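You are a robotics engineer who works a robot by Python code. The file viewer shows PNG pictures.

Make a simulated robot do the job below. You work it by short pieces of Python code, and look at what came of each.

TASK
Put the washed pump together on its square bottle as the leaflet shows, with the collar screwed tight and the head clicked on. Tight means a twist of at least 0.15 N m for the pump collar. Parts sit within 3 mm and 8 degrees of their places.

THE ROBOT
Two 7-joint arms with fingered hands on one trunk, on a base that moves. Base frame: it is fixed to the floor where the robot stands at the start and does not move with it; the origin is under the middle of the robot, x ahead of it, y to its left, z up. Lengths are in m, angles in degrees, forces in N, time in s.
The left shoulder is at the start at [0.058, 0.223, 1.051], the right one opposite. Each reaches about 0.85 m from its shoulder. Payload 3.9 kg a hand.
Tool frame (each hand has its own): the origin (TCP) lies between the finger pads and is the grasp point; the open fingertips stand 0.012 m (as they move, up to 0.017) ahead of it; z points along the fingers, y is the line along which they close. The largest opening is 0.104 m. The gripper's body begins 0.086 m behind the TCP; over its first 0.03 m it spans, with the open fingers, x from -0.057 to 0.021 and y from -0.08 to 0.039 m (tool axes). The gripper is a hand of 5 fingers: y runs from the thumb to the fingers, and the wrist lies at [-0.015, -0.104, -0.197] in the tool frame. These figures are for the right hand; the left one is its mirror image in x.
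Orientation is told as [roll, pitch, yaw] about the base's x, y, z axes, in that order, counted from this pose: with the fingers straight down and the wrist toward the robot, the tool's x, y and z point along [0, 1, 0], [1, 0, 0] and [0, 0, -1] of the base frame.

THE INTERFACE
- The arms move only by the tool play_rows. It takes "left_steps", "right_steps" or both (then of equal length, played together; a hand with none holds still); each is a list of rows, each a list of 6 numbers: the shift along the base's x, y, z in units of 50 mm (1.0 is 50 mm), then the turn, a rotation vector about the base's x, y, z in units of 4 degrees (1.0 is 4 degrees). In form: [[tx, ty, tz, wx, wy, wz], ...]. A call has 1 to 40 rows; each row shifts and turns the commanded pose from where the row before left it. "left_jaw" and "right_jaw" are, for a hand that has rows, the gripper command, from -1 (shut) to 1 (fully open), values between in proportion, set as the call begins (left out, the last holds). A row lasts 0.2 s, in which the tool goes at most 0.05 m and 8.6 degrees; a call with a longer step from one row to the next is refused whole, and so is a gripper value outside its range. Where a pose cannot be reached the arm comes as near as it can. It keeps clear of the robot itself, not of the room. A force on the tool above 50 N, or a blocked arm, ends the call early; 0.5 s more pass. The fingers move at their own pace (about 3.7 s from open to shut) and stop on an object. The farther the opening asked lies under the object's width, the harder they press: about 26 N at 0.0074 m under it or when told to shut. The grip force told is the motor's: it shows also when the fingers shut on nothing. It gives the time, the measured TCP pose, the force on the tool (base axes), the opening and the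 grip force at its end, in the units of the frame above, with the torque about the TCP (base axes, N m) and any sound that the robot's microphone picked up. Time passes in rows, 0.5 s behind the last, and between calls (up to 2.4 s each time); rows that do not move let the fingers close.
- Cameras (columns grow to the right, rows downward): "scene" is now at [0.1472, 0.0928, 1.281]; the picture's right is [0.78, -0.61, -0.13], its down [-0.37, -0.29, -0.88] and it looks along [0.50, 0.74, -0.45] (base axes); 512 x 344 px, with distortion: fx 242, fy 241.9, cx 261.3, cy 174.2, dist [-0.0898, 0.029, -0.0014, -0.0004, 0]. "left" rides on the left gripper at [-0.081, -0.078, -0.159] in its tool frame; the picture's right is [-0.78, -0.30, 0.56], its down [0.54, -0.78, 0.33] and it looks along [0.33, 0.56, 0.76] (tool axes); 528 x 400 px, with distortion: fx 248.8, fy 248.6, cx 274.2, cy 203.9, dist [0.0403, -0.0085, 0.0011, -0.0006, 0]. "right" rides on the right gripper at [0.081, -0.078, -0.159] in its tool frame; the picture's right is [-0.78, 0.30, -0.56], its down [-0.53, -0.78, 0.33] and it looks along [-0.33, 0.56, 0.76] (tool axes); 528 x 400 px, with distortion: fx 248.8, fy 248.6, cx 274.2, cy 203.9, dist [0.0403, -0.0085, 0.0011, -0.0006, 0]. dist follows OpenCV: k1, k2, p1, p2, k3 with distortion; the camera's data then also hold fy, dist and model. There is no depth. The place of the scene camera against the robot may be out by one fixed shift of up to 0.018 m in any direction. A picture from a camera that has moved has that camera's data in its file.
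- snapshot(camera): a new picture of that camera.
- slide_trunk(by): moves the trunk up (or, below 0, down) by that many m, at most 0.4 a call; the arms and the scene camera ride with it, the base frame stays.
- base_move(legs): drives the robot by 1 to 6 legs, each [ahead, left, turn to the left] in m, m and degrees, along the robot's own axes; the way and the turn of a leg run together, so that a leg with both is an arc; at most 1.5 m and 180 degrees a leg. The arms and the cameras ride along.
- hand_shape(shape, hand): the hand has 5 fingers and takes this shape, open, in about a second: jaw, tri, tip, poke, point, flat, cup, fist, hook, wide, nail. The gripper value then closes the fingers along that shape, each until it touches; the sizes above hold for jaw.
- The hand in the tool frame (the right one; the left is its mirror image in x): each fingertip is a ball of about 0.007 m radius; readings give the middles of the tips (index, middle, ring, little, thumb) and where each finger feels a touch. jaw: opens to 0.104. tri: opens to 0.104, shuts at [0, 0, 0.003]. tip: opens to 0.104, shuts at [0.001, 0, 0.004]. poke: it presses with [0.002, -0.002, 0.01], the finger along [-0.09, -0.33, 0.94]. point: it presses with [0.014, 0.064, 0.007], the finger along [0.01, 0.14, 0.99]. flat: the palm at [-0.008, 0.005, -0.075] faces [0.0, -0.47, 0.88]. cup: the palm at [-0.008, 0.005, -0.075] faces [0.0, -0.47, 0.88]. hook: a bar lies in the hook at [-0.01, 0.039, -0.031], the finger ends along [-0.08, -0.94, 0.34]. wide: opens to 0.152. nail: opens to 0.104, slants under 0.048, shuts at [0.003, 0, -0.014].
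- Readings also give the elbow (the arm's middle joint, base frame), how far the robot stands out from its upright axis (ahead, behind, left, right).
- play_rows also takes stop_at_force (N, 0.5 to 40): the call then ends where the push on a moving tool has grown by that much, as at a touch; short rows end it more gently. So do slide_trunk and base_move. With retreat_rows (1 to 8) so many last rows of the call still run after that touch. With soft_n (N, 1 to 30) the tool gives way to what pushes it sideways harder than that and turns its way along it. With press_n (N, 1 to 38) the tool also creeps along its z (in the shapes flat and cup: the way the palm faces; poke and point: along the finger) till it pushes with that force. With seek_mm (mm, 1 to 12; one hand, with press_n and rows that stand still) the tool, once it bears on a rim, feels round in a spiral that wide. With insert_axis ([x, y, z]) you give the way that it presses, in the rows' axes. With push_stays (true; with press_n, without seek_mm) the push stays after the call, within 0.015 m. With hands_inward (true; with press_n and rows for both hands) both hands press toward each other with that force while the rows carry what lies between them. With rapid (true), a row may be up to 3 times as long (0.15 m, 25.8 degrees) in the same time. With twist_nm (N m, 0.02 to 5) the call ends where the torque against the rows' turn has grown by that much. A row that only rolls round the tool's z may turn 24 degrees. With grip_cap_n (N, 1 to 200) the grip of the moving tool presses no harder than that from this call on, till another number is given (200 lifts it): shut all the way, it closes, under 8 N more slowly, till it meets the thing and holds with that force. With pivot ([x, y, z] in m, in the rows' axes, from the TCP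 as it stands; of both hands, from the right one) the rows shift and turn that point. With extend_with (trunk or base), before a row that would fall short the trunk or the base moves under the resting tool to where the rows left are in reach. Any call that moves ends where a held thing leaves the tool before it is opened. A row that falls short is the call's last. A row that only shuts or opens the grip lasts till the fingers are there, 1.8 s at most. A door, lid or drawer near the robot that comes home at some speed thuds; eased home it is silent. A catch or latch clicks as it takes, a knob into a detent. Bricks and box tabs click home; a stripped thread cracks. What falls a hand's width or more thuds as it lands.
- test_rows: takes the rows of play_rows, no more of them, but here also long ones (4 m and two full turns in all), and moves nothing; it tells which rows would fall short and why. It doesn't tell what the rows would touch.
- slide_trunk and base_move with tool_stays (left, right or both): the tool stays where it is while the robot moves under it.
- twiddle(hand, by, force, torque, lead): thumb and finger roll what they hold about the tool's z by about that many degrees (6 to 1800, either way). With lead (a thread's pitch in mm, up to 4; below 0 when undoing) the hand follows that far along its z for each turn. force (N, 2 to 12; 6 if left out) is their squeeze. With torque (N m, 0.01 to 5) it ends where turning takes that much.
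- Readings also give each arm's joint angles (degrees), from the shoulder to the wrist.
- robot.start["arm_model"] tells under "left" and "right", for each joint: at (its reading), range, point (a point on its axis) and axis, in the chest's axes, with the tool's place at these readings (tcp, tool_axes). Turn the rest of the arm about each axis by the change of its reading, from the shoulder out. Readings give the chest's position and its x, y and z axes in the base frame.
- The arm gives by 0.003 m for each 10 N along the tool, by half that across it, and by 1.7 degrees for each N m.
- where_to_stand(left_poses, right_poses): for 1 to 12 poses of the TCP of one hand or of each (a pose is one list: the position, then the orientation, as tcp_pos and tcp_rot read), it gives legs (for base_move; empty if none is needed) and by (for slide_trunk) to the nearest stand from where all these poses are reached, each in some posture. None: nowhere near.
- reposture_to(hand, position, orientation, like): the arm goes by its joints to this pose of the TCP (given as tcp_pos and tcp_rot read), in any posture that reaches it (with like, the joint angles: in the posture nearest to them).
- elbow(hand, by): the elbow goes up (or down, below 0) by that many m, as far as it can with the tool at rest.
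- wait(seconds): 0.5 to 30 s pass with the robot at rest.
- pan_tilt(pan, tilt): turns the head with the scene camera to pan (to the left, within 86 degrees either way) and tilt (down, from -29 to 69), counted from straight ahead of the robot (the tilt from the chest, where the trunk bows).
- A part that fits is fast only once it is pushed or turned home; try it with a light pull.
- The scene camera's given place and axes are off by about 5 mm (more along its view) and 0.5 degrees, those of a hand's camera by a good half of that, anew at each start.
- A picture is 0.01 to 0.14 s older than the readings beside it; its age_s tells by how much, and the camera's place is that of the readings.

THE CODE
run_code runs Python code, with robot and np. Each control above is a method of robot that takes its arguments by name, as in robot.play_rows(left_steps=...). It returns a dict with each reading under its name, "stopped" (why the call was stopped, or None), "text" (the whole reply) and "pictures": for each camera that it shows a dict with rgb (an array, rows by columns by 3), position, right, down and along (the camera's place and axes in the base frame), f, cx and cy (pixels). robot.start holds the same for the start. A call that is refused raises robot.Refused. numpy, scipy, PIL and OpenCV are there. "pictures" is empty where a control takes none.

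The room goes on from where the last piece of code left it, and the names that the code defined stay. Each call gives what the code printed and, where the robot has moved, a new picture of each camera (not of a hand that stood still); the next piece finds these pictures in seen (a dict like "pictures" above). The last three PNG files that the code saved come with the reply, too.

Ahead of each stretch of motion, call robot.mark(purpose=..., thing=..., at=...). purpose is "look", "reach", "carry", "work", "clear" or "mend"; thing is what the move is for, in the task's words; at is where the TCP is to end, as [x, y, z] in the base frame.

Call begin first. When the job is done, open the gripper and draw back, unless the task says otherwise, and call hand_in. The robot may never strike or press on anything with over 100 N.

Request:
begin()

```text
The code runs in /workdir/runs/start0.
t: 0.0
left_tcp_pos: [0.3666, 0.4729, 1.1291]
left_tcp_rot: [0.0, 0.1, -0.1]
left_wrist_force: [1.3, -0.4, 0.0]
left_moment: [-0.01, -0.02, 0.03]
left_opening: 0.1036
left_grasp_force: 0.0
left_shape: jaw
left_fingertips: [[-0.007, 0.0579, 0.0029], [0.0111, 0.0593, 0.0041], [0.0284, 0.0601, -0.0008], [0.0421, 0.0573, -0.0198], [0.0001, -0.0591, 0.002]]
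left_joint angles: [26.0, 98.5, 31.4, 101.0, 99.9, -98.8, 15.4]
left_elbow: [0.0565, 0.5485, 1.113]
right_tcp_pos: [0.4338, 0.0514, 1.1612]
right_tcp_rot: [-0.1, 0.1, -0.1]
right_wrist_force: [1.0, 0.4, 0.2]
right_moment: [-0.05, -0.01, 0.03]
right_opening: 0.1036
right_grasp_force: 0.1
right_shape: jaw
right_fingertips: [[0.0062, 0.0578, 0.0032], [-0.0116, 0.058, 0.0044], [-0.028, 0.0592, -0.0002], [-0.0433, 0.0571, -0.0186], [0.0003, -0.0589, 0.0018]]
right_joint angles: [131.5, 6.4, -68.2, 87.2, -96.5, 110.8, -101.3]
right_elbow: [0.3347, -0.2382, 1.2303]
trunk travel left (down, up): [-0.175, 0.216]
robot x, y, heading: [-0.004, 0.0, 0.0]
stands out: [0.51, 0.424, 0.612, 0.305]
chest position: [0.0195, 0.0031, 1.0576]
chest axes: [[0.9859, -0.0004, -0.1675], [0.0, 1.0, -0.0024], [0.1675, 0.0023, 0.9859]]
head pan, tilt: [52.6, 21.3]
at 0 s; pictures: scene, right, left
```

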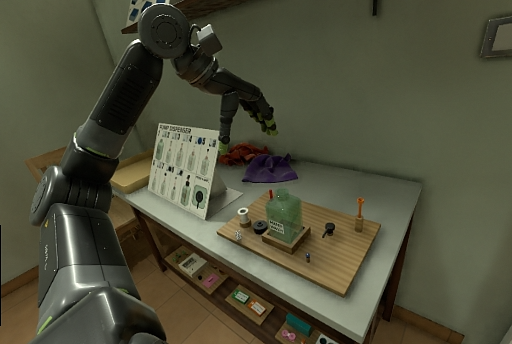

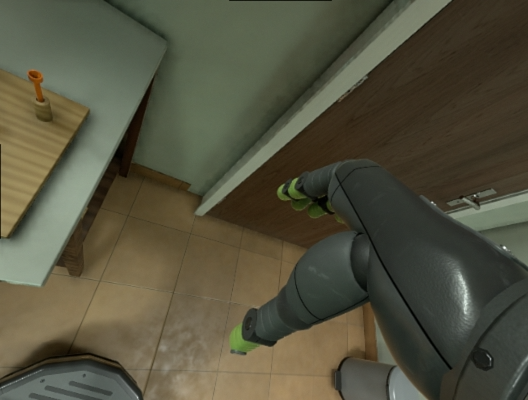

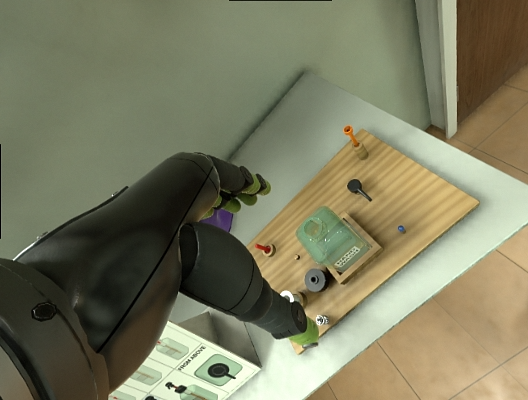

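```python
from PIL import Image
import cv2, json
S=robot.start
print({k:(v if k not in('pictures','text') else None) for k,v in S.items()})
P=S['pictures']
for k,p in P.items(): print(k,{a:b for a,b in p.items() if a!='rgb'})
def crop(p,box,s,name):
    im=Image.fromarray(np.asarray(p['rgb'] if isinstance(p,dict) else p).astype('uint8')).crop(box)
    im=im.resize((int(im.width*s),int(im.height*s)),Image.BICUBIC); im.save(name)
crop(P['scene'],(135,110,245,230),8,'a.png')
crop(P['scene'],(210,170,390,300),6,'b.png')
crop(P['left'],(230,110,490,370),4,'c.png')
```

```text
{'stopped': None, 'text': None, 't': 0.0, 'left_tcp_pos': [0.3666, 0.4729, 1.1291], 'left_tcp_rot': [0.0, 0.1, -0.1], 'left_wrist_force': [1.3, -0.4, 0.0], 'left_moment': [-0.01, -0.02, 0.03], 'left_opening': 0.1036, 'left_grasp_force': 0.0, 'left_shape': 'jaw', 'left_fingertips': [[-0.007, 0.0579, 0.0029], [0.0111, 0.0593, 0.0041], [0.0284, 0.0601, -0.0008], [0.0421, 0.0573, -0.0198], [0.0001, -0.0591, 0.002]], 'left_joint angles': [26.0, 98.5, 31.4, 101.0, 99.9, -98.8, 15.4], 'left_elbow': [0.0565, 0.5485, 1.113], 'right_tcp_pos': [0.4338, 0.0514, 1.1612], 'right_tcp_rot': [-0.1, 0.1, -0.1], 'right_wrist_force': [1.0, 0.4, 0.2], 'right_moment': [-0.05, -0.01, 0.03], 'right_opening': 0.1036, 'right_grasp_force': 0.1, 'right_shape': 'jaw', 'right_fingertips': [[0.0062, 0.0578, 0.0032], [-0.0116, 0.058, 0.0044], [-0.028, 0.0592, -0.0002], [-0.0433, 0.0571, -0.0186], [0.0003, -0.0589, 0.0018]], 'right_joint angles': [131.5, 6.4, -68.2, 87.2, -96.5, 110.8, -101.3], 'right_elbow': [0.3347, -0.2382, 1.2303], 'trunk travel left (down, up)': [-0.175, 0.216], 'robot x, y, heading': [-0.004, 0.0, 0.0], 'stands out': [0.51, 0.424, 0.612, 0.305], 'chest position': [0.0195, 0.0031, 1.0576], 'chest axes': [[0.9859,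 -0.0004, -0.1675], [0.0, 1.0, -0.0024], [0.1675, 0.0023, 0.9859]], 'head pan, tilt': [52.6, 21.3], 'pictures': None, 'arm_model': {'left': {'at': [26.05, 98.55, 31.4, 100.97, 99.93, -98.83, 15.45], 'range': [[-66.0, 170.0], [-23.0, 147.0], [-147.0, 147.0], [2.0, 144.0], [-164.0, 164.0], [-115.0, 115.0], [-172.0, 172.0]], 'point': [[0.0389, 0.1511, 0.0009], [0.0389, 0.2206, 0.001], [0.0324, 0.3177, 0.0144], [0.0282, 0.5428, 0.0623], [0.0814, 0.5362, 0.1452], [0.193, 0.4816, 0.3091], [0.233, 0.4817, 0.2713]], 'axis': [[0.0004, -1.0, -0.0023], [0.898, -0.0007, 0.4399], [0.0658, -0.9886, -0.1358], [0.8391, 0.1284, -0.5286], [-0.5426, 0.2658, -0.7968], [-0.1823, -0.9633, -0.1971], [-0.727, -0.0029, 0.6866]], 'slides': [False, False, False, False, False, False, False], 'tcp': [0.329, 0.4673, 0.132], 'tool_axes': [[-0.0006, 1.0, 0.0037], [0.9859, 0.0, 0.1674], [0.1674, 0.0037, -0.9859]]}, 'right': {'at': [131.49, 6.36, -68.17, 87.17, -96.48, 110.83, -101.32], 'range': [[-66.0, 170.0], [-23.0, 147.0], [-147.0, 147.0], [2.0, 144.0], [-164.0, 164.0], [-115.0, 115.0], [-172.0, 172.0]], 'point': [[0.0391, -0.156, 0.0001], [0.0391, -0.2255, 0.0], [0.1122, -0.2365, 0.0647], [0.2794, -0.2438, 0.2228], [0.2816, -0.1584, 0.2724], [0.2542, 0.0298, 0.3507], [0.2942, 0.0299, 0.3129]], 'axis': [[0.0004, -1.0, -0.0023], [0.6631, 0.002, -0.7485], [0.744, -0.112, 0.6587], [-0.6462, -0.3714, 0.6667], [-0.1331, 0.915, 0.3808], [-0.6737, 0.1982, -0.7119], [0.7267, 0.003, -0.6869]], 'slides': [False, False, False, False, False, False, False], 'tcp': [0.3901, 0.0455, 0.1737], 'tool_axes': [[-0.0009, 1.0, 0.0035], [0.986, 0.0003, 0.167], [0.167, 0.0036, -0.986]]}}}
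scene {'position': array([0.1472, 0.0928, 1.281 ]), 'right': array([ 0.7834, -0.6075, -0.1316]), 'down': array([-0.3734, -0.2906, -0.881 ]), 'along': array([ 0.4969,  0.7393, -0.4545]), 'f': 242.0, 'cx': 261.3, 'cy': 174.2, 'fy': 241.9, 'dist': array([-0.0898,  0.029 , -0.0014, -0.0004,  0.    ]), 'model': 'radial', 'age_s': 0.022}
right {'position': array([0.3543, 0.1319, 1.3209]), 'right': array([ 0.2963, -0.775 ,  0.5581]), 'down': array([-0.7766, -0.5357, -0.3316]), 'along': array([ 0.5559, -0.3352, -0.7606]), 'f': 248.8, 'cx': 274.2, 'cy': 203.9, 'fy': 248.6, 'dist': array([ 0.0403, -0.0085,  0.0011, -0.0006,  0.    ]), 'model': 'radial', 'age_s': 0.04}
left {'position': array([0.288 , 0.3913, 1.2883]), 'right': array([-0.2962, -0.7766, -0.556 ]), 'down': array([-0.7763,  0.5349, -0.3335]), 'along': array([ 0.5565,  0.3329, -0.7613]), 'f': 248.8, 'cx': 274.2, 'cy': 203.9, 'fy': 248.6, 'dist': array([ 0.0403, -0.0085,  0.0011, -0.0006,  0.    ]), 'model': 'radial', 'age_s': 0.021}
at 0 s; pictures: a.png, b.png, c.png
```

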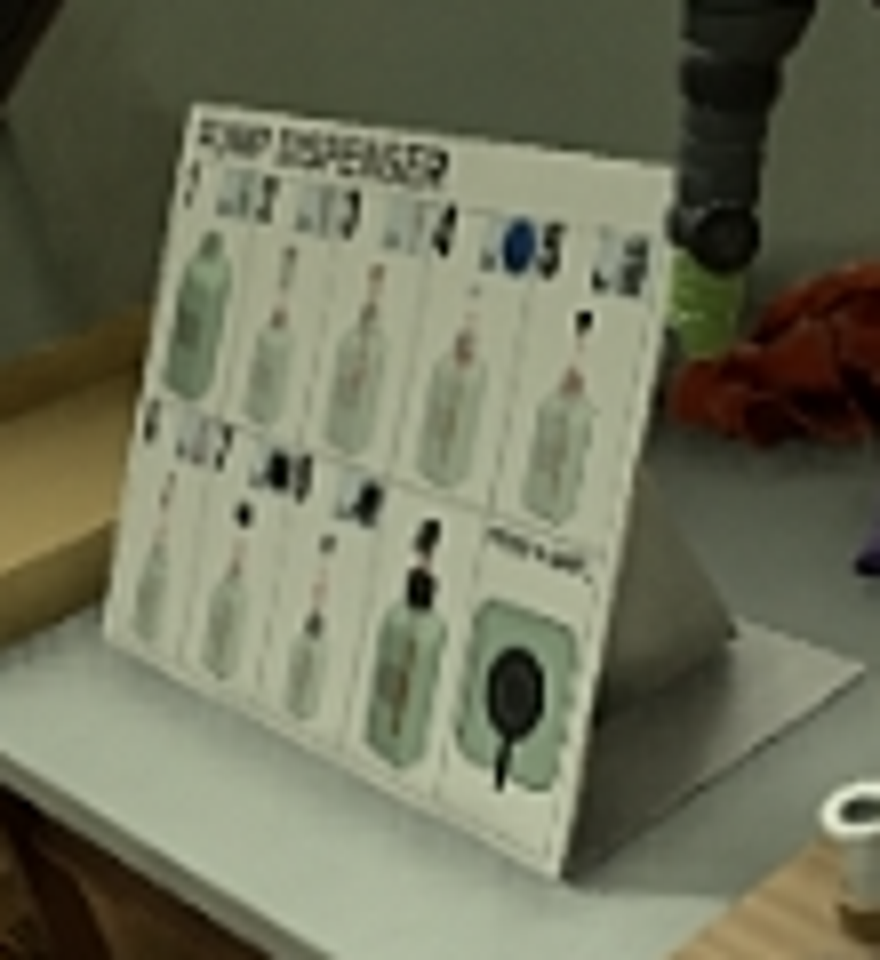

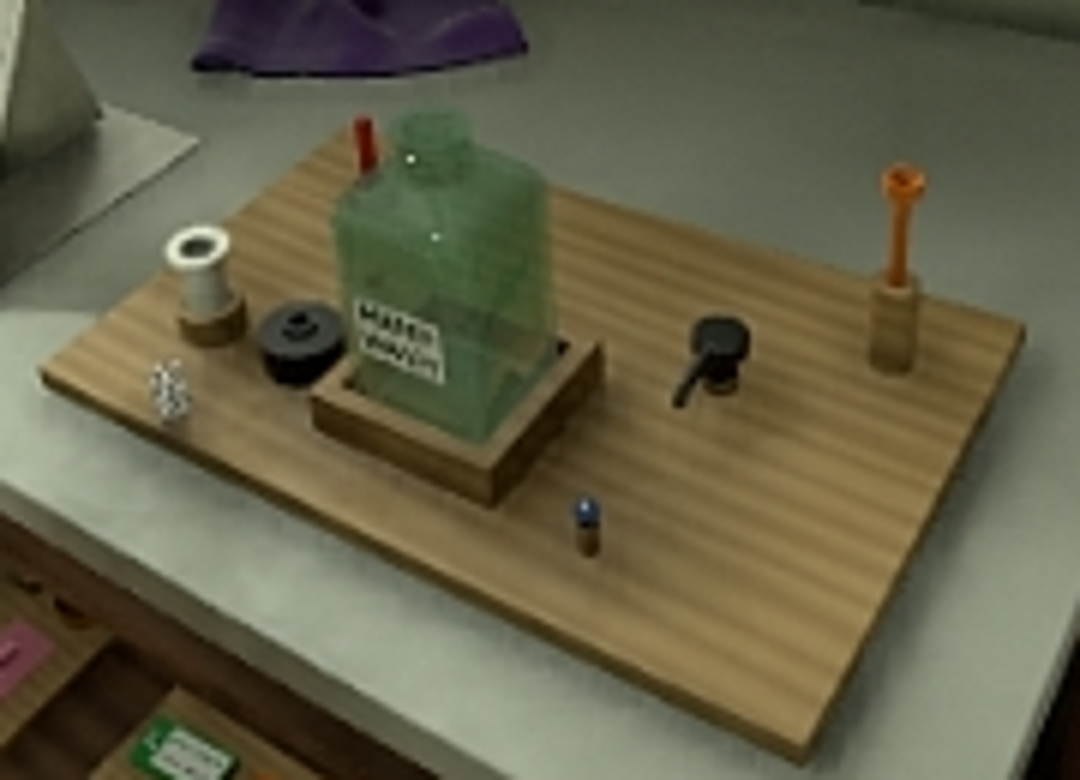

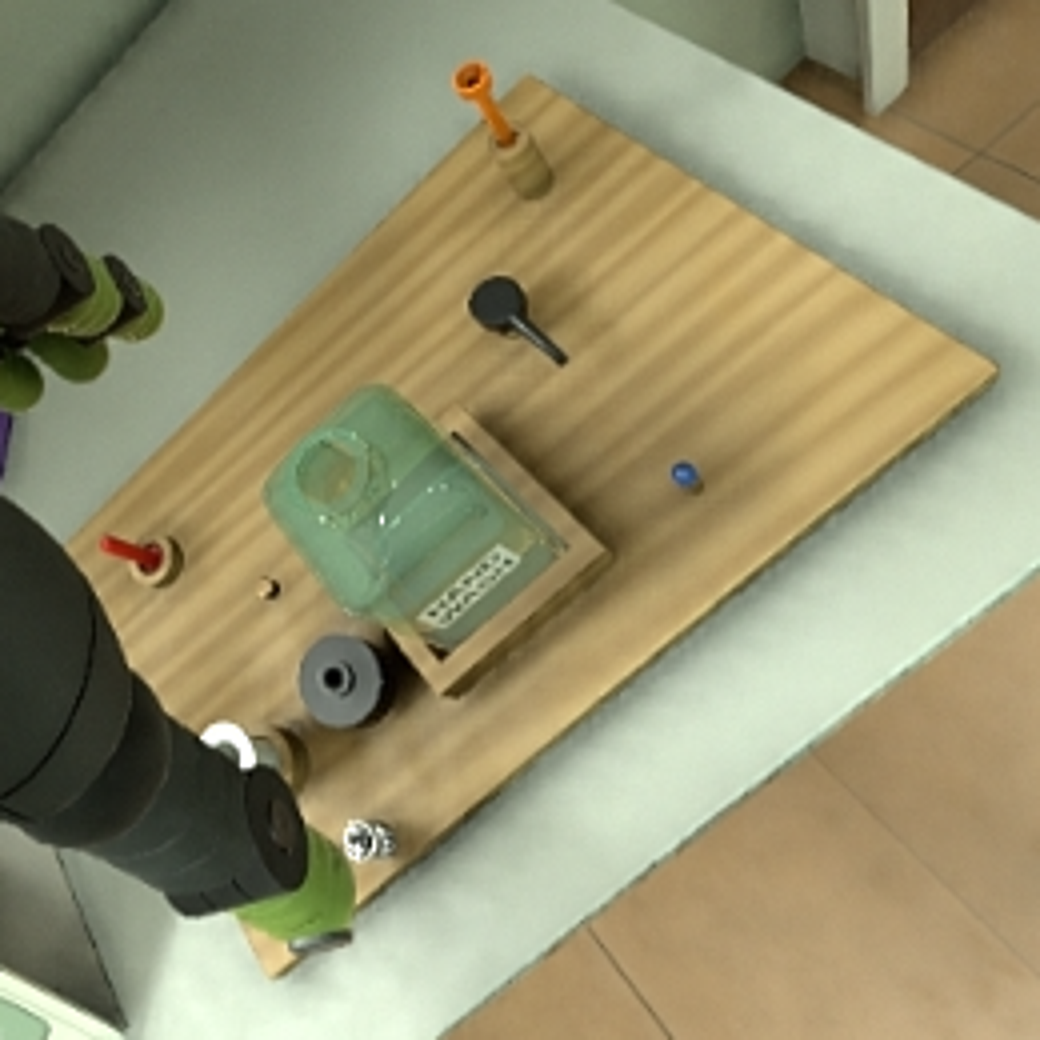

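```python
from scipy.spatial.transform import Rotation as Rot
np.set_printoptions(precision=4,suppress=True,linewidth=150)
def KD(p): return np.array([[p['f'],0,p['cx']],[0,p.get('fy',p['f']),p['cy']],[0,0,1.]]),np.array(p['dist'],float)
def Rc(p): return np.array([p['right'],p['down'],p['along']]).T
def ray(p,uv):
    K,D=KD(p); n=cv2.undistortPointsIter(np.array([[uv]],float),K,D,None,None,(3,50,1e-9))[0,0]
    d=Rc(p)@np.array([n[0],n[1],1]); return np.array(p['position']),d/np.linalg.norm(d)
def proj(p,X):
    K,D=KD(p); X=np.atleast_2d(X).astype(float); c=(X-p['position'])@Rc(p)
    r=cv2.projectPoints(c,np.zeros(3),np.zeros(3),K,D)[0][:,0]
    return r if len(r)>1 else r[0]
def tri(*obs):
    A=np.zeros((3,3));b=np.zeros(3);rs=[ray(p,uv) for p,uv in obs]
    for o,d in rs:
        M=np.eye(3)-np.outer(d,d);A+=M;b+=M@o
    X=np.linalg.solve(A,b)
    return X,[round(float(np.linalg.norm(np.cross(X-o,d))),4) for o,d in rs]
def onz(p,uv,z):
    o,d=ray(p,uv);return o+d*(z-o[2])/d[2]
def sb(x,y): return (210+x/6-.5,170+y/6-.5)
def lc(x,y): return (230+x/4-.5,110+y/4-.5)
pts={'tube top':((903,180),(472,78)),'head':((720,332),(497,300)),'ball':((587,510),(683,474)),'neck':((432,125),(333,468)),'red top':((363,122),(108,543)),'collar':((299,320),(336,678)),'body':((198,246),(224,750)),'spring':((168,368),(360,840)),'board fr':((808,750),(997,368)),'board br':((1024,322),(530,75)),'board fl':((42,372),(275,972)),'nest fr':((492,470),(610,553)),'nest fl':((312,398),(447,690)),'nest br':((602,342),(457,405))}
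for k,(a,b) in pts.items(): print(k,*tri((P['scene'],sb(*a)),(P['left'],lc(*b))))
print(tri((P['scene'],sb(903,180)),(P['left'],lc(472,78)),(P['right'],(35,75))))
print(tri((P['left'],lc(472,78)),(P['right'],(35,75))))
```

```text
tube top [0.6067 0.3648 0.9211] [0.0048, 0.0048]
head [0.5421 0.4097 0.8554] [0.0059, 0.0059]
ball [0.4307 0.386  0.8493] [0.0066, 0.0066]
neck [0.4511 0.4815 0.9769] [0.0069, 0.0069]
red top [0.5328 0.642  0.876 ] [0.0069, 0.0069]
collar [0.4206 0.5578 0.8553] [0.007, 0.007]
body [0.4067 0.6119 0.8797] [0.0051, 0.0051]
spring [0.3567 0.5735 0.8578] [0.0078, 0.0078]
board fr [0.4189 0.2737 0.8252] [0.0061, 0.0061]
board br [0.6663 0.3342 0.8255] [0.0054, 0.0054]
board fl [0.3256 0.6471 0.8313] [0.0064, 0.0064]
nest fr [0.4161 0.4256 0.8533] [0.0082, 0.0082]
nest fl [0.3948 0.5142 0.8517] [0.0062, 0.0062]
nest br [0.511  0.4514 0.8456] [0.0065, 0.0065]
(array([0.5972, 0.3633, 0.9272]), [0.0076, 0.004, 0.0048])
(array([0.596 , 0.3665, 0.9239]), [0.002, 0.002])
at 0 s; pictures: none, as the robot has not moved
```

```python
print('table corner FR',tri((P['scene'],(364,339)),(P['right'],(42,284))))
print('table corner BR',tri((P['left'],(308,70)),(P['right'],(167,41))),tri((P['scene'],(422,182)),(P['right'],(167,41))))
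print('board BR',tri((P['left'],lc(530,75)),(P['right'],(88,107))))
print('board FR',tri((P['left'],lc(997,368)),(P['right'],(3,236))))
for uv in [(305,396),(400,324),(526,229)]: print('edge',onz(P['left'],uv,0.815))
for uv in [(112,190),(200,247),(364,339),(148,189),(205,219),(242,193)]: print('scene',uv,onz(P['scene'],uv,0.815))
for z in (0.2,0.3,0.4):
  print(z,[onz(P['right'],uv,z) for uv in [(0,378),(65,356),(120,360),(143,385)]])
print(robot.where_to_stand(left_poses=[[0.45,0.48,1.0,0,0,14],[0.53,0.64,0.87,0,0,14],[0.357,0.57,0.85,0,0,14]],right_poses=[[0.45,0.48,1.1,0,0,14],[0.6,0.365,0.92,0,0,14],[0.43,0.386,0.85,0,0,14]]))
crop(P['scene'],(0,0,512,344),2.5,'a.png')
```

```text
table corner FR (array([0.3714, 0.1977, 0.8358]), [0.0047, 0.0047])
table corner BR (array([0.9574, 0.3501, 0.8141]), [0.0007, 0.0007]) (array([0.9099, 0.3283, 0.8531]), [0.0044, 0.0044])
board BR (array([0.6541, 0.3371, 0.8312]), [0.001, 0.001])
board FR (array([0.4088, 0.2782, 0.8326]), [0.0024, 0.0024])
edge [0.2592 0.6727 0.815 ]
edge [0.3043 0.4706 0.815 ]
edge [0.3551 0.2576 0.815 ]
scene (112, 190) [0.1175 1.2902 0.815 ]
scene (200, 247) [0.2698 0.6376 0.815 ]
scene (364, 339) [0.3824 0.1976 0.815 ]
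scene (148, 189) [0.2511 1.1469 0.815 ]
scene (205, 219) [0.34   0.7483 0.815 ]
scene (242, 193) [0.5157 0.7885 0.815 ]
0.2 [array([0.1576, 0.22  , 0.2   ]), array([0.2403, 0.1145, 0.2   ]), array([ 0.2707, -0.0363,  0.2   ]), array([ 0.2269, -0.1456,  0.2   ])]
0.3 [array([0.1751, 0.2121, 0.3   ]), array([0.2505, 0.116 , 0.3   ]), array([ 0.2782, -0.0213,  0.3   ]), array([ 0.2382, -0.1208,  0.3   ])]
0.4 [array([0.1927, 0.2042, 0.4   ]), array([0.2606, 0.1176, 0.4   ]), array([ 0.2856, -0.0063,  0.4   ]), array([ 0.2496, -0.0961,  0.4   ])]
{'stopped': None, 'text': 'legs: [[0.075, 0.225, 0.0], [0.0, 0.0, 15.0]]\nby: 0.1', 'legs': [[0.075, 0.225, 0.0], [0.0, 0.0, 15.0]], 'by': 0.1, 'pictures': {}}
at 0 s; pictures: scene, a.png
```

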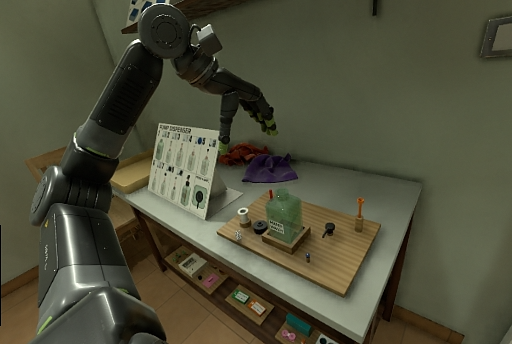

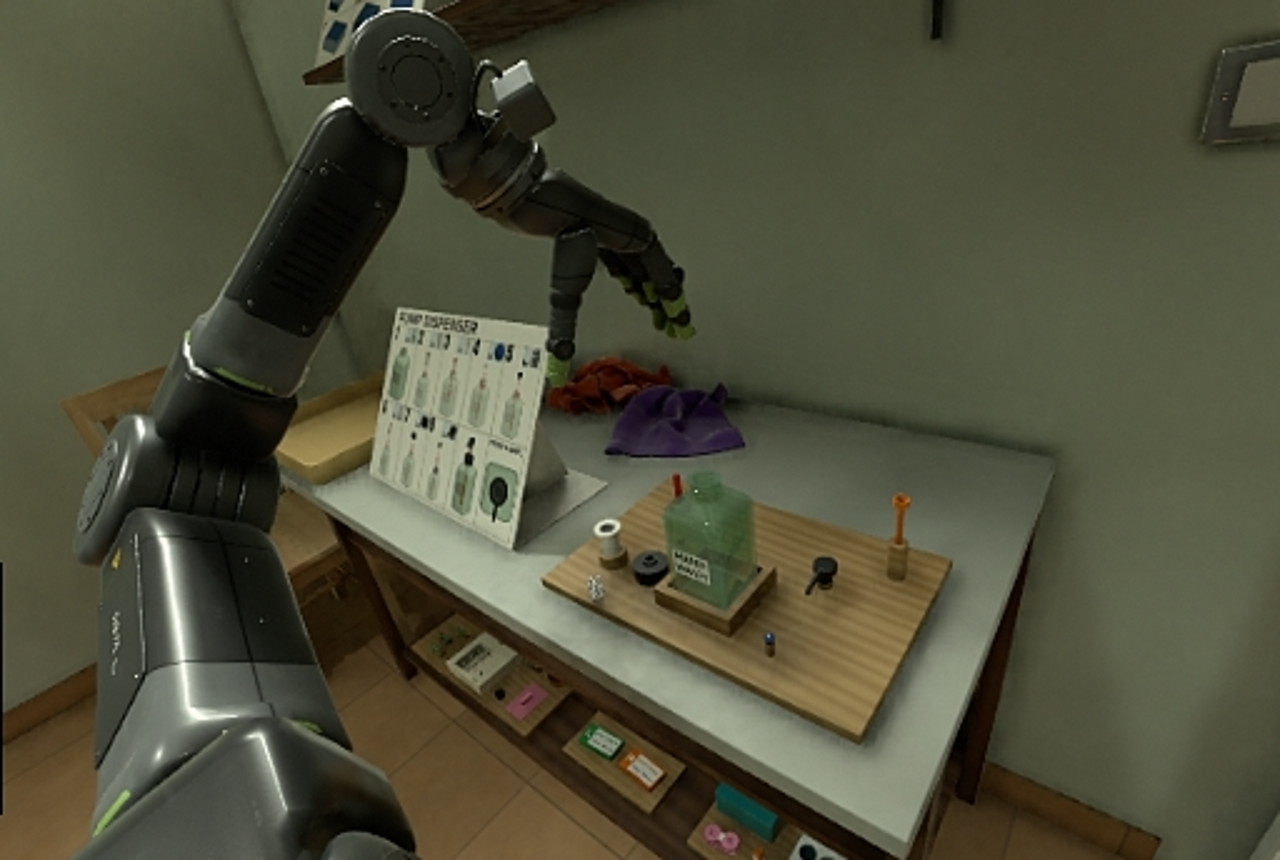

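```python
from scipy.optimize import least_squares
AM=S['arm_model']
R0=np.array([[0,1,0],[1,0,0],[0,0,-1.]]).T
def Rt(rpy): return Rot.from_euler('xyz',rpy,degrees=True).as_matrix()@R0
def fk(h,q):
    m=AM[h];R=np.eye(3);t=np.zeros(3);pts=[]
    for i in range(7):
        a=np.array(m['axis'][i]);p=np.array(m['point'][i]);pts.append(R@p+t)
        Ri=Rot.from_rotvec(a/np.linalg.norm(a)*np.radians(q[i]-m['at'][i])).as_matrix()
        t=R@(p-Ri@p)+t;R=R@Ri
    return R@np.array(m['tcp'])+t,R@np.array(m['tool_axes']).T,pts
Cp=np.array(S['chest position']);CR=np.array(S['chest axes']).T
print(CR@fk('left',AM['left']['at'])[0]+Cp, [CR@p+Cp for p in fk('left',AM['left']['at'])[2]])
def ik(h,pos,rpy,by,q0=None):
    rg=np.array(AM[h]['range']);mid=rg.mean(1);w=(rg[:,1]-rg[:,0])/2
    Rg=Rt(rpy)
    def f(q):
        p,R,_=fk(h,q);p=CR@p+Cp+[0,0,by];R=CR@R
        return np.r_[(p-pos)*100,Rot.from_matrix(R@Rg.T).as_rotvec()*20,0.1*((q-mid)/w)**3]
    r=least_squares(f,q0 if q0 is not None else AM[h]['at'],bounds=(rg[:,0],rg[:,1]))
    return np.round(r.x),round(float(np.linalg.norm(r.fun[:6])),2),CR@fk(h,r.x)[2][3]+Cp+[0,0,by]
for by in (0.1,0.18):
  for z in (0.85,1.0,1.1):
    for yaw in (-10,30,60,90):
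        print(by,z,yaw,*ik('right',[0.49,0,z],[0,0,yaw],by,[30,60,-30,100,-100,90,-15]))
print(tri((P['scene'],(205,219)),(P['left'],(260,368))))
o,d=ray(P['scene'],(220,130));U=np.array([np.cos(np.radians(13)),np.sin(np.radians(13)),0]);V=np.array([-U[1],U[0],0])
b=onz(P['left'],(260,368),0.815);print(b,b@U,b@V);X=o+d*((b-o)@V)/(d@V);print(X,X@U)
```

```text
[0.366  0.4706 1.1315] [array([0.058 , 0.1542, 1.0516]), array([0.058 , 0.2237, 1.0515]), array([0.0539, 0.3208, 1.0656]), array([0.0577, 0.546 , 1.113 ]), array([0.1241, 0.5396, 1.1858]), array([0.2616, 0.4853, 1.3289]), array([0.2947, 0.4853, 1.2849])]
0.1 0.85 -10 [ 103.   13. -113.  106. -129.   80.  -66.] 0.0 [ 0.3816 -0.2763  1.1639]
0.1 0.85 30 [  92.   28. -101.  110. -135.   60. -114.] 0.0 [ 0.3547 -0.3569  1.1105]
0.1 0.85 60 [  45.   12.  -36.  103. -137.   87.  168.] 0.0 [ 0.2584 -0.2779  0.8975]
0.1 0.85 90 [ 85.  28. -88.  90. -82.  53. 144.] 0.0 [ 0.3463 -0.3608  1.0773]
0.1 1.0 -10 [ 123.   15. -106.  109. -108.   82.  -74.] 0.0 [ 0.356  -0.2889  1.2722]
0.1 1.0 30 [ 112.   29.  -95.  112. -112.   66. -119.] 0.0 [ 0.3488 -0.3622  1.2123]
0.1 1.0 60 [  59.    1.  -24.  105. -136.  111.  172.] 0.0 [ 0.319  -0.2185  0.9525]
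0.1 1.0 90 [ 113.   29. -100.   93.  -58.   54.  145.] 0.0 [ 0.3476 -0.3626  1.2167]
0.1 1.1 -10 [ 133.   16. -100.  103.  -96.   86.  -84.] 0.0 [ 0.3287 -0.2933  1.3232]
0.1 1.1 30 [ 121.   28.  -89.  106.  -97.   72. -127.] 0.0 [ 0.3362 -0.3577  1.2614]
0.1 1.1 60 [ 152.   19. -134.  100.  -32.   33.  165.] 0.0 [ 0.2611 -0.3143  1.3925]
0.1 1.1 90 [124.  27. -99.  87. -48.  62. 145.] 0.0 [ 0.3341 -0.3533  1.2715]
0.18 0.85 -10 [  92.   11. -116.  100. -140.   78.  -65.] 0.0 [ 0.3787 -0.2693  1.1793]
0.18 0.85 30 [  81.   26. -101.  103. -146.   55. -114.] 0.0 [ 0.3438 -0.3493  1.1315]
0.18 0.85 60 [  37.   11.  -36.   96. -141.   77.  160.] 0.0 [ 0.2227 -0.2734  0.9522]
0.18 0.85 90 [ 71.  25. -80.  83. -91.  54. 138.] 0.0 [ 0.3261 -0.3456  1.0876]
0.18 1.0 -10 [ 113.   14. -110.  109. -120.   81.  -69.] 0.0 [ 0.3738 -0.282   1.2987]
0.18 1.0 30 [ 102.   28.  -99.  112. -124.   62. -115.] 0.0 [ 0.3557 -0.3605  1.2418]
0.18 1.0 60 [  52.    9.  -32.  106. -134.   96.  172.] 0.0 [ 0.2895 -0.265   1.0027]
0.18 1.0 90 [100.  29. -97.  93. -70.  51. 145.] 0.0 [ 0.3539 -0.3647  1.2325]
0.18 1.1 -10 [ 125.   15. -105.  108. -106.   83.  -76.] 0.0 [ 0.3507 -0.2904  1.3637]
0.18 1.1 30 [ 114.   29.  -94.  111. -109.   67. -121.] 0.0 [ 0.3464 -0.362   1.3031]
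0.18 1.1 60 [  61.   -1.  -22.  105. -136.  114.  172.] 0.0 [ 0.3266 -0.2072  1.0434]
0.18 1.1 90 [ 115.   29. -100.   92.  -56.   55.  145.] 0.0 [ 0.345  -0.3615  1.3093]
(array([0.3288, 0.7379, 0.8274]), [0.0083, 0.0083])
[0.3228 0.7529 0.815 ] 0.48388101951437373 0.6610209823044723
[0.4822 0.7897 1.071 ] 0.6475122823098044
at 0 s; pictures: none, as the robot has not moved
```

```python
robot.mark(purpose="reach",thing="pump parts on the board",at=[0.21,0.91,1.13])
r=robot.base_move(legs=[[0.005,0.375,13]]);print(r['text'])
r=robot.pan_tilt(pan=22,tilt=33);print(r['text'])
def avg(cam,n=6):
    ps=[robot.snapshot(camera=cam)['pictures'][cam] for _ in range(n)]
    p=dict(ps[-1]);p['rgb']=np.mean([np.asarray(q['rgb'],float) for q in ps],0);return p
s1=avg('scene');l1=avg('left');r1=avg('right')
crop(s1,(0,0,512,344),2.5,'a.png');crop(l1,(0,0,528,400),2.5,'b.png')
```

```text
t: 3.2
left_tcp_pos: [0.2001, 0.9387, 1.1284]
left_tcp_rot: [-0.3, 0.1, 14.0]
left_wrist_force: [0.8, 0.9, -0.1]
left_moment: [-0.04, -0.02, 0.01]
left_opening: 0.1036
left_grasp_force: 0.0
left_shape: jaw
left_fingertips: [[-0.007, 0.0579, 0.0029], [0.0111, 0.0593, 0.0041], [0.0284, 0.0601, -0.0008], [0.0421, 0.0573, -0.0198], [0.0001, -0.0591, 0.002]]
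left_joint angles: [26.1, 98.5, 31.4, 100.9, 99.9, -98.9, 15.4]
left_elbow: [-0.118, 0.9357, 1.114]
right_tcp_pos: [0.3661, 0.5459, 1.1618]
right_tcp_rot: [-0.2, 0.2, 13.9]
right_wrist_force: [0.9, 0.2, 0.3]
right_moment: [-0.04, -0.01, 0.0]
right_opening: 0.1036
right_grasp_force: 0.1
right_shape: jaw
right_fingertips: [[0.0062, 0.0578, 0.0032], [-0.0116, 0.058, 0.0044], [-0.028, 0.0592, -0.0002], [-0.0433, 0.0571, -0.0186], [0.0003, -0.0589, 0.0018]]
right_joint angles: [131.5, 6.2, -68.2, 87.1, -96.4, 110.9, -101.3]
right_elbow: [0.3367, 0.2364, 1.2347]
trunk travel left (down, up): [-0.175, 0.216]
robot x, y, heading: [-0.0433, 0.3891, 13.9]
stands out: [0.51, 0.424, 0.613, 0.304]
chest position: [-0.0241, 0.3996, 1.0566]
chest axes: [[0.9571, 0.2363, -0.1675], [-0.2402, 0.9707, -0.0031], [0.1618, 0.0432, 0.9859]]
head pan, tilt: [52.6, 21.3]
t: 4.6
left_tcp_pos: [0.2005, 0.9384, 1.1282]
left_tcp_rot: [-0.2, 0.1, 14.0]
left_wrist_force: [0.0, -0.1, -0.3]
left_moment: [-0.02, -0.02, -0.03]
left_opening: 0.1036
left_grasp_force: 0.1
left_shape: jaw
left_fingertips: [[-0.007, 0.0579, 0.0029], [0.0111, 0.0593, 0.0041], [0.0284, 0.0601, -0.0008], [0.0421, 0.0573, -0.0198], [0.0001, -0.0591, 0.002]]
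left_joint angles: [26.0, 98.5, 31.3, 100.9, 99.9, -98.8, 15.4]
left_elbow: [-0.118, 0.9357, 1.114]
right_tcp_pos: [0.3665, 0.5455, 1.1618]
right_tcp_rot: [-0.1, 0.2, 13.9]
right_wrist_force: [0.0, -0.8, 0.3]
right_moment: [0.03, 0.0, 0.0]
right_opening: 0.1036
right_grasp_force: 0.1
right_shape: jaw
right_fingertips: [[0.0062, 0.0578, 0.0032], [-0.0116, 0.058, 0.0044], [-0.028, 0.0592, -0.0002], [-0.0433, 0.0571, -0.0186], [0.0003, -0.0589, 0.0018]]
right_joint angles: [131.5, 6.2, -68.2, 87.0, -96.5, 110.8, -101.4]
right_elbow: [0.3367, 0.2364, 1.2347]
trunk travel left (down, up): [-0.175, 0.216]
robot x, y, heading: [-0.0433, 0.3891, 13.9]
stands out: [0.51, 0.424, 0.612, 0.305]
chest position: [-0.0248, 0.3978, 1.0558]
chest axes: [[0.9571, 0.2364, -0.1675], [-0.2402, 0.9707, -0.0024], [0.162, 0.0425, 0.9859]]
head pan, tilt: [22.0, 33.0]
at 5 s; pictures: scene, right, left, a.png, b.png
```

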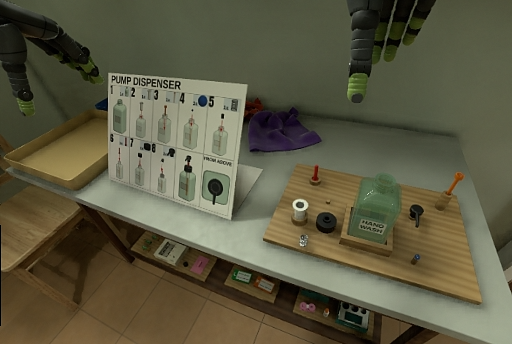

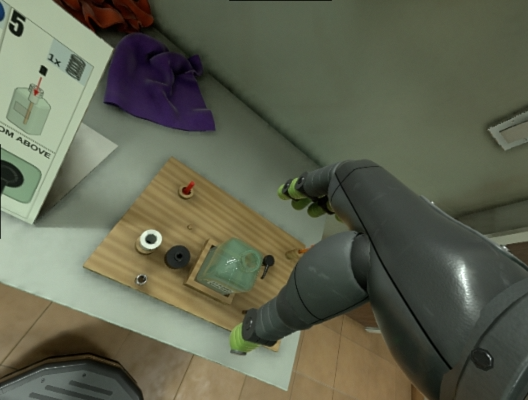

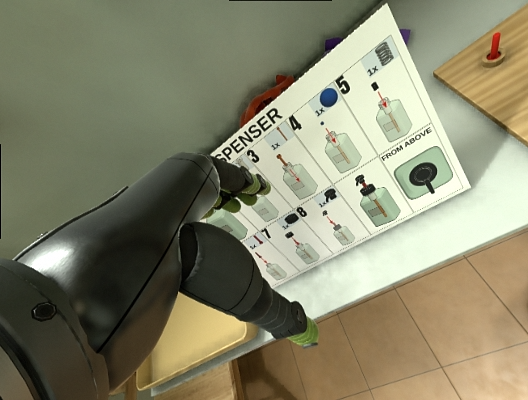

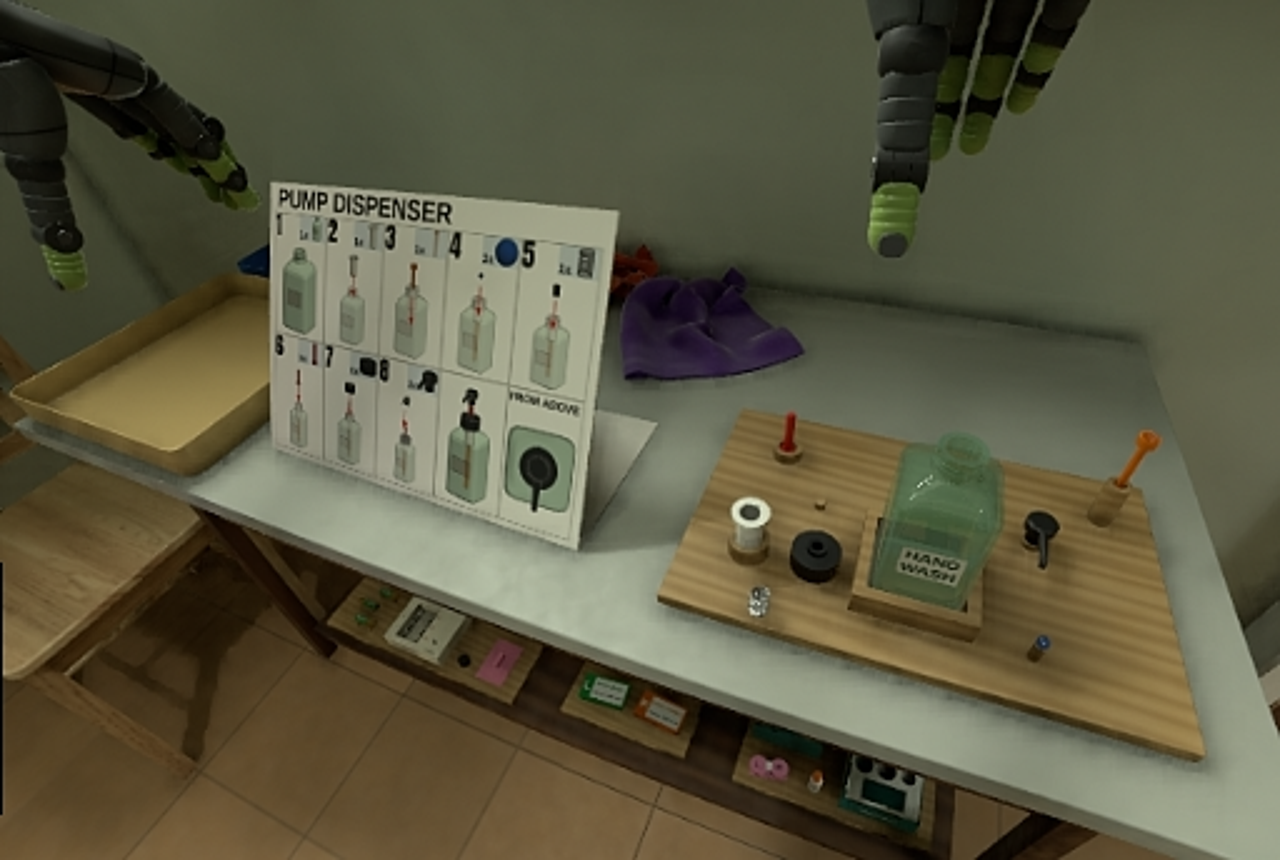

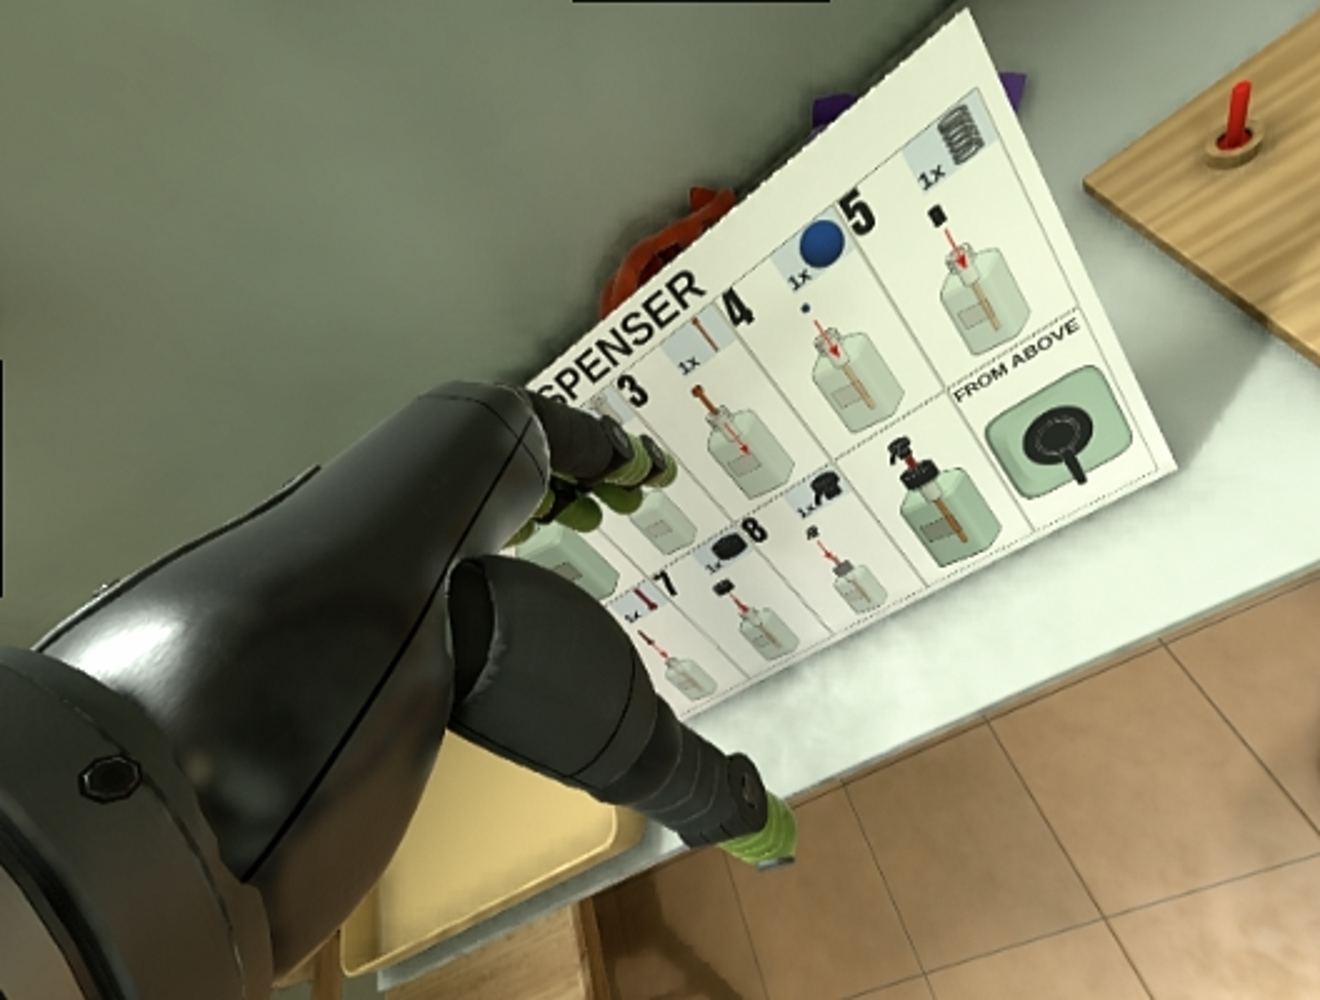

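```python
def undist_pt(p,uv):
    K,D=KD(p);return cv2.undistortPointsIter(np.array(uv,float).reshape(-1,1,2),K,D,None,None,(3,50,1e-9))[:,0]
def rect(p,quad,W,H,name,dst=None):
    n=undist_pt(p,quad);Hm=cv2.getPerspectiveTransform(np.float32(dst or [[0,0],[W,0],[W,H],[0,H]]),np.float32(n))
    g=np.stack(np.meshgrid(np.arange(W),np.arange(H)),-1).reshape(-1,1,2).astype(float)
    m=cv2.perspectiveTransform(g,Hm)[:,0];K,D=KD(p)
    r2=(m**2).sum(1);k=1+D[0]*r2+D[1]*r2**2;uv=(m*k[:,None])*[K[0,0],K[1,1]]+K[:2,2]
    uv=uv.reshape(H,W,2).astype('float32')
    Image.fromarray(cv2.remap(np.asarray(p['rgb']).astype('uint8'),uv[...,0],uv[...,1],cv2.INTER_CUBIC)).save(name)
rect(s1,np.array([(271,182),(619,211),(579,548),(273,447)])/2.5,1300,900,'a.png')
crop(l1,(270,20,480,260),5,'b.png')
crop(r1,(75,150,315,340),5,'c.png')
print(r['pictures'].keys(), s1['position'],r1['position'])
```

```text
dict_keys([]) [0.1159 0.4749 1.2537] [0.27   0.6059 1.3203]
at 5 s; pictures: a.png, b.png, c.png
```

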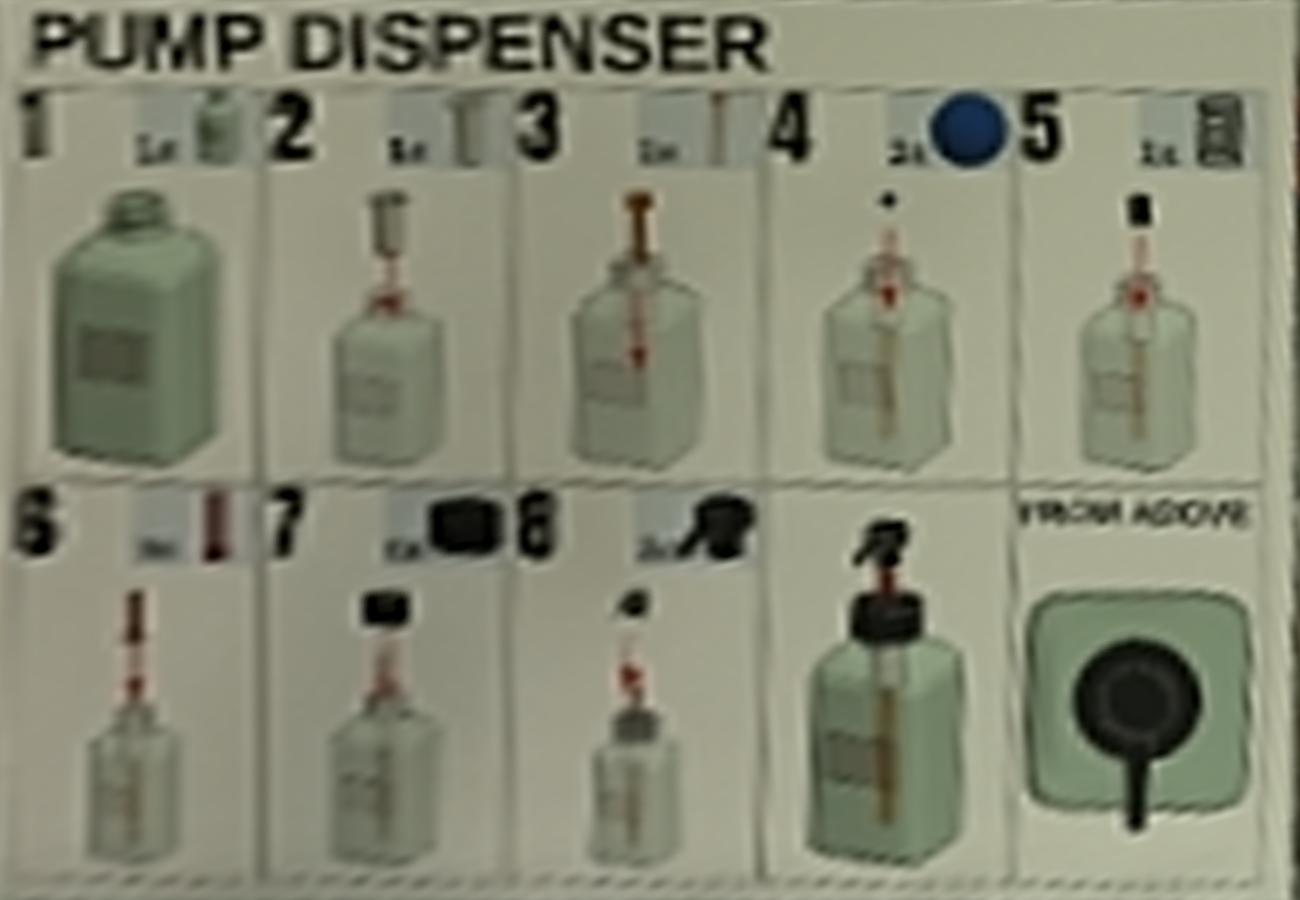

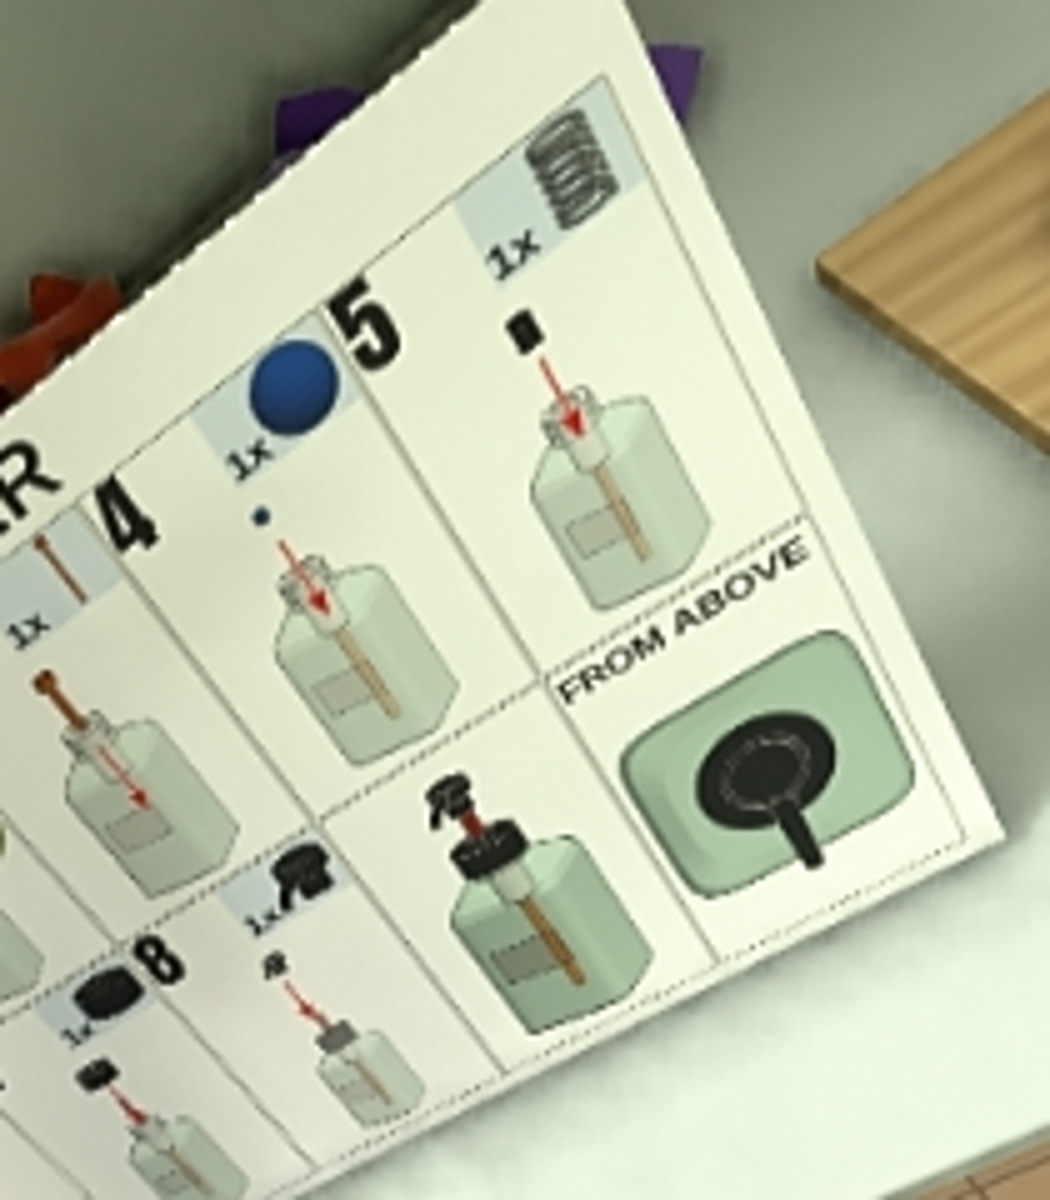

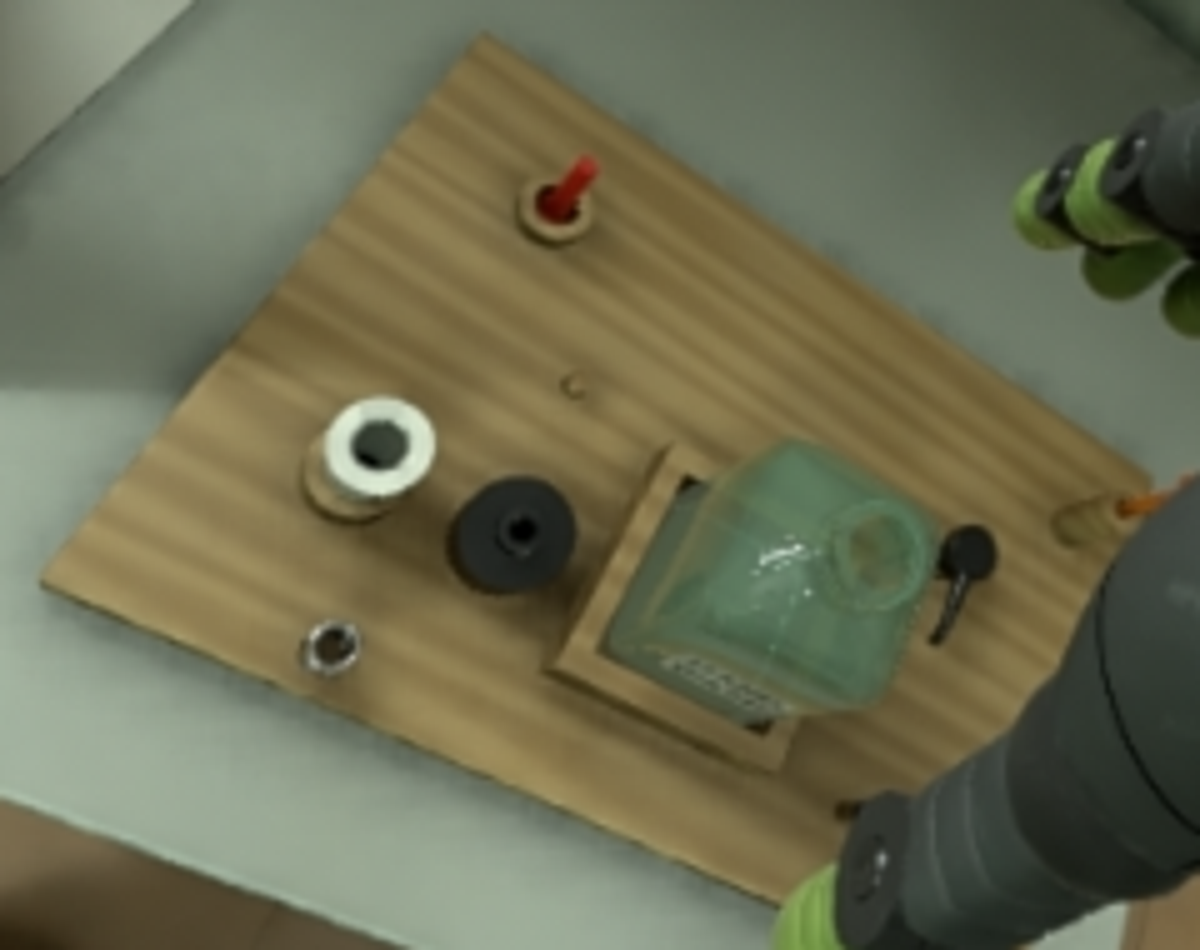

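```python
crop(s1,(255,150,495,310),5,'a.png')
crop(l1,(428,0,528,110),8,'b.png')
crop(P['right'],(0,50,110,250),5,'c.png')
```

```text
at 5 s; pictures: a.png, b.png, c.png
```

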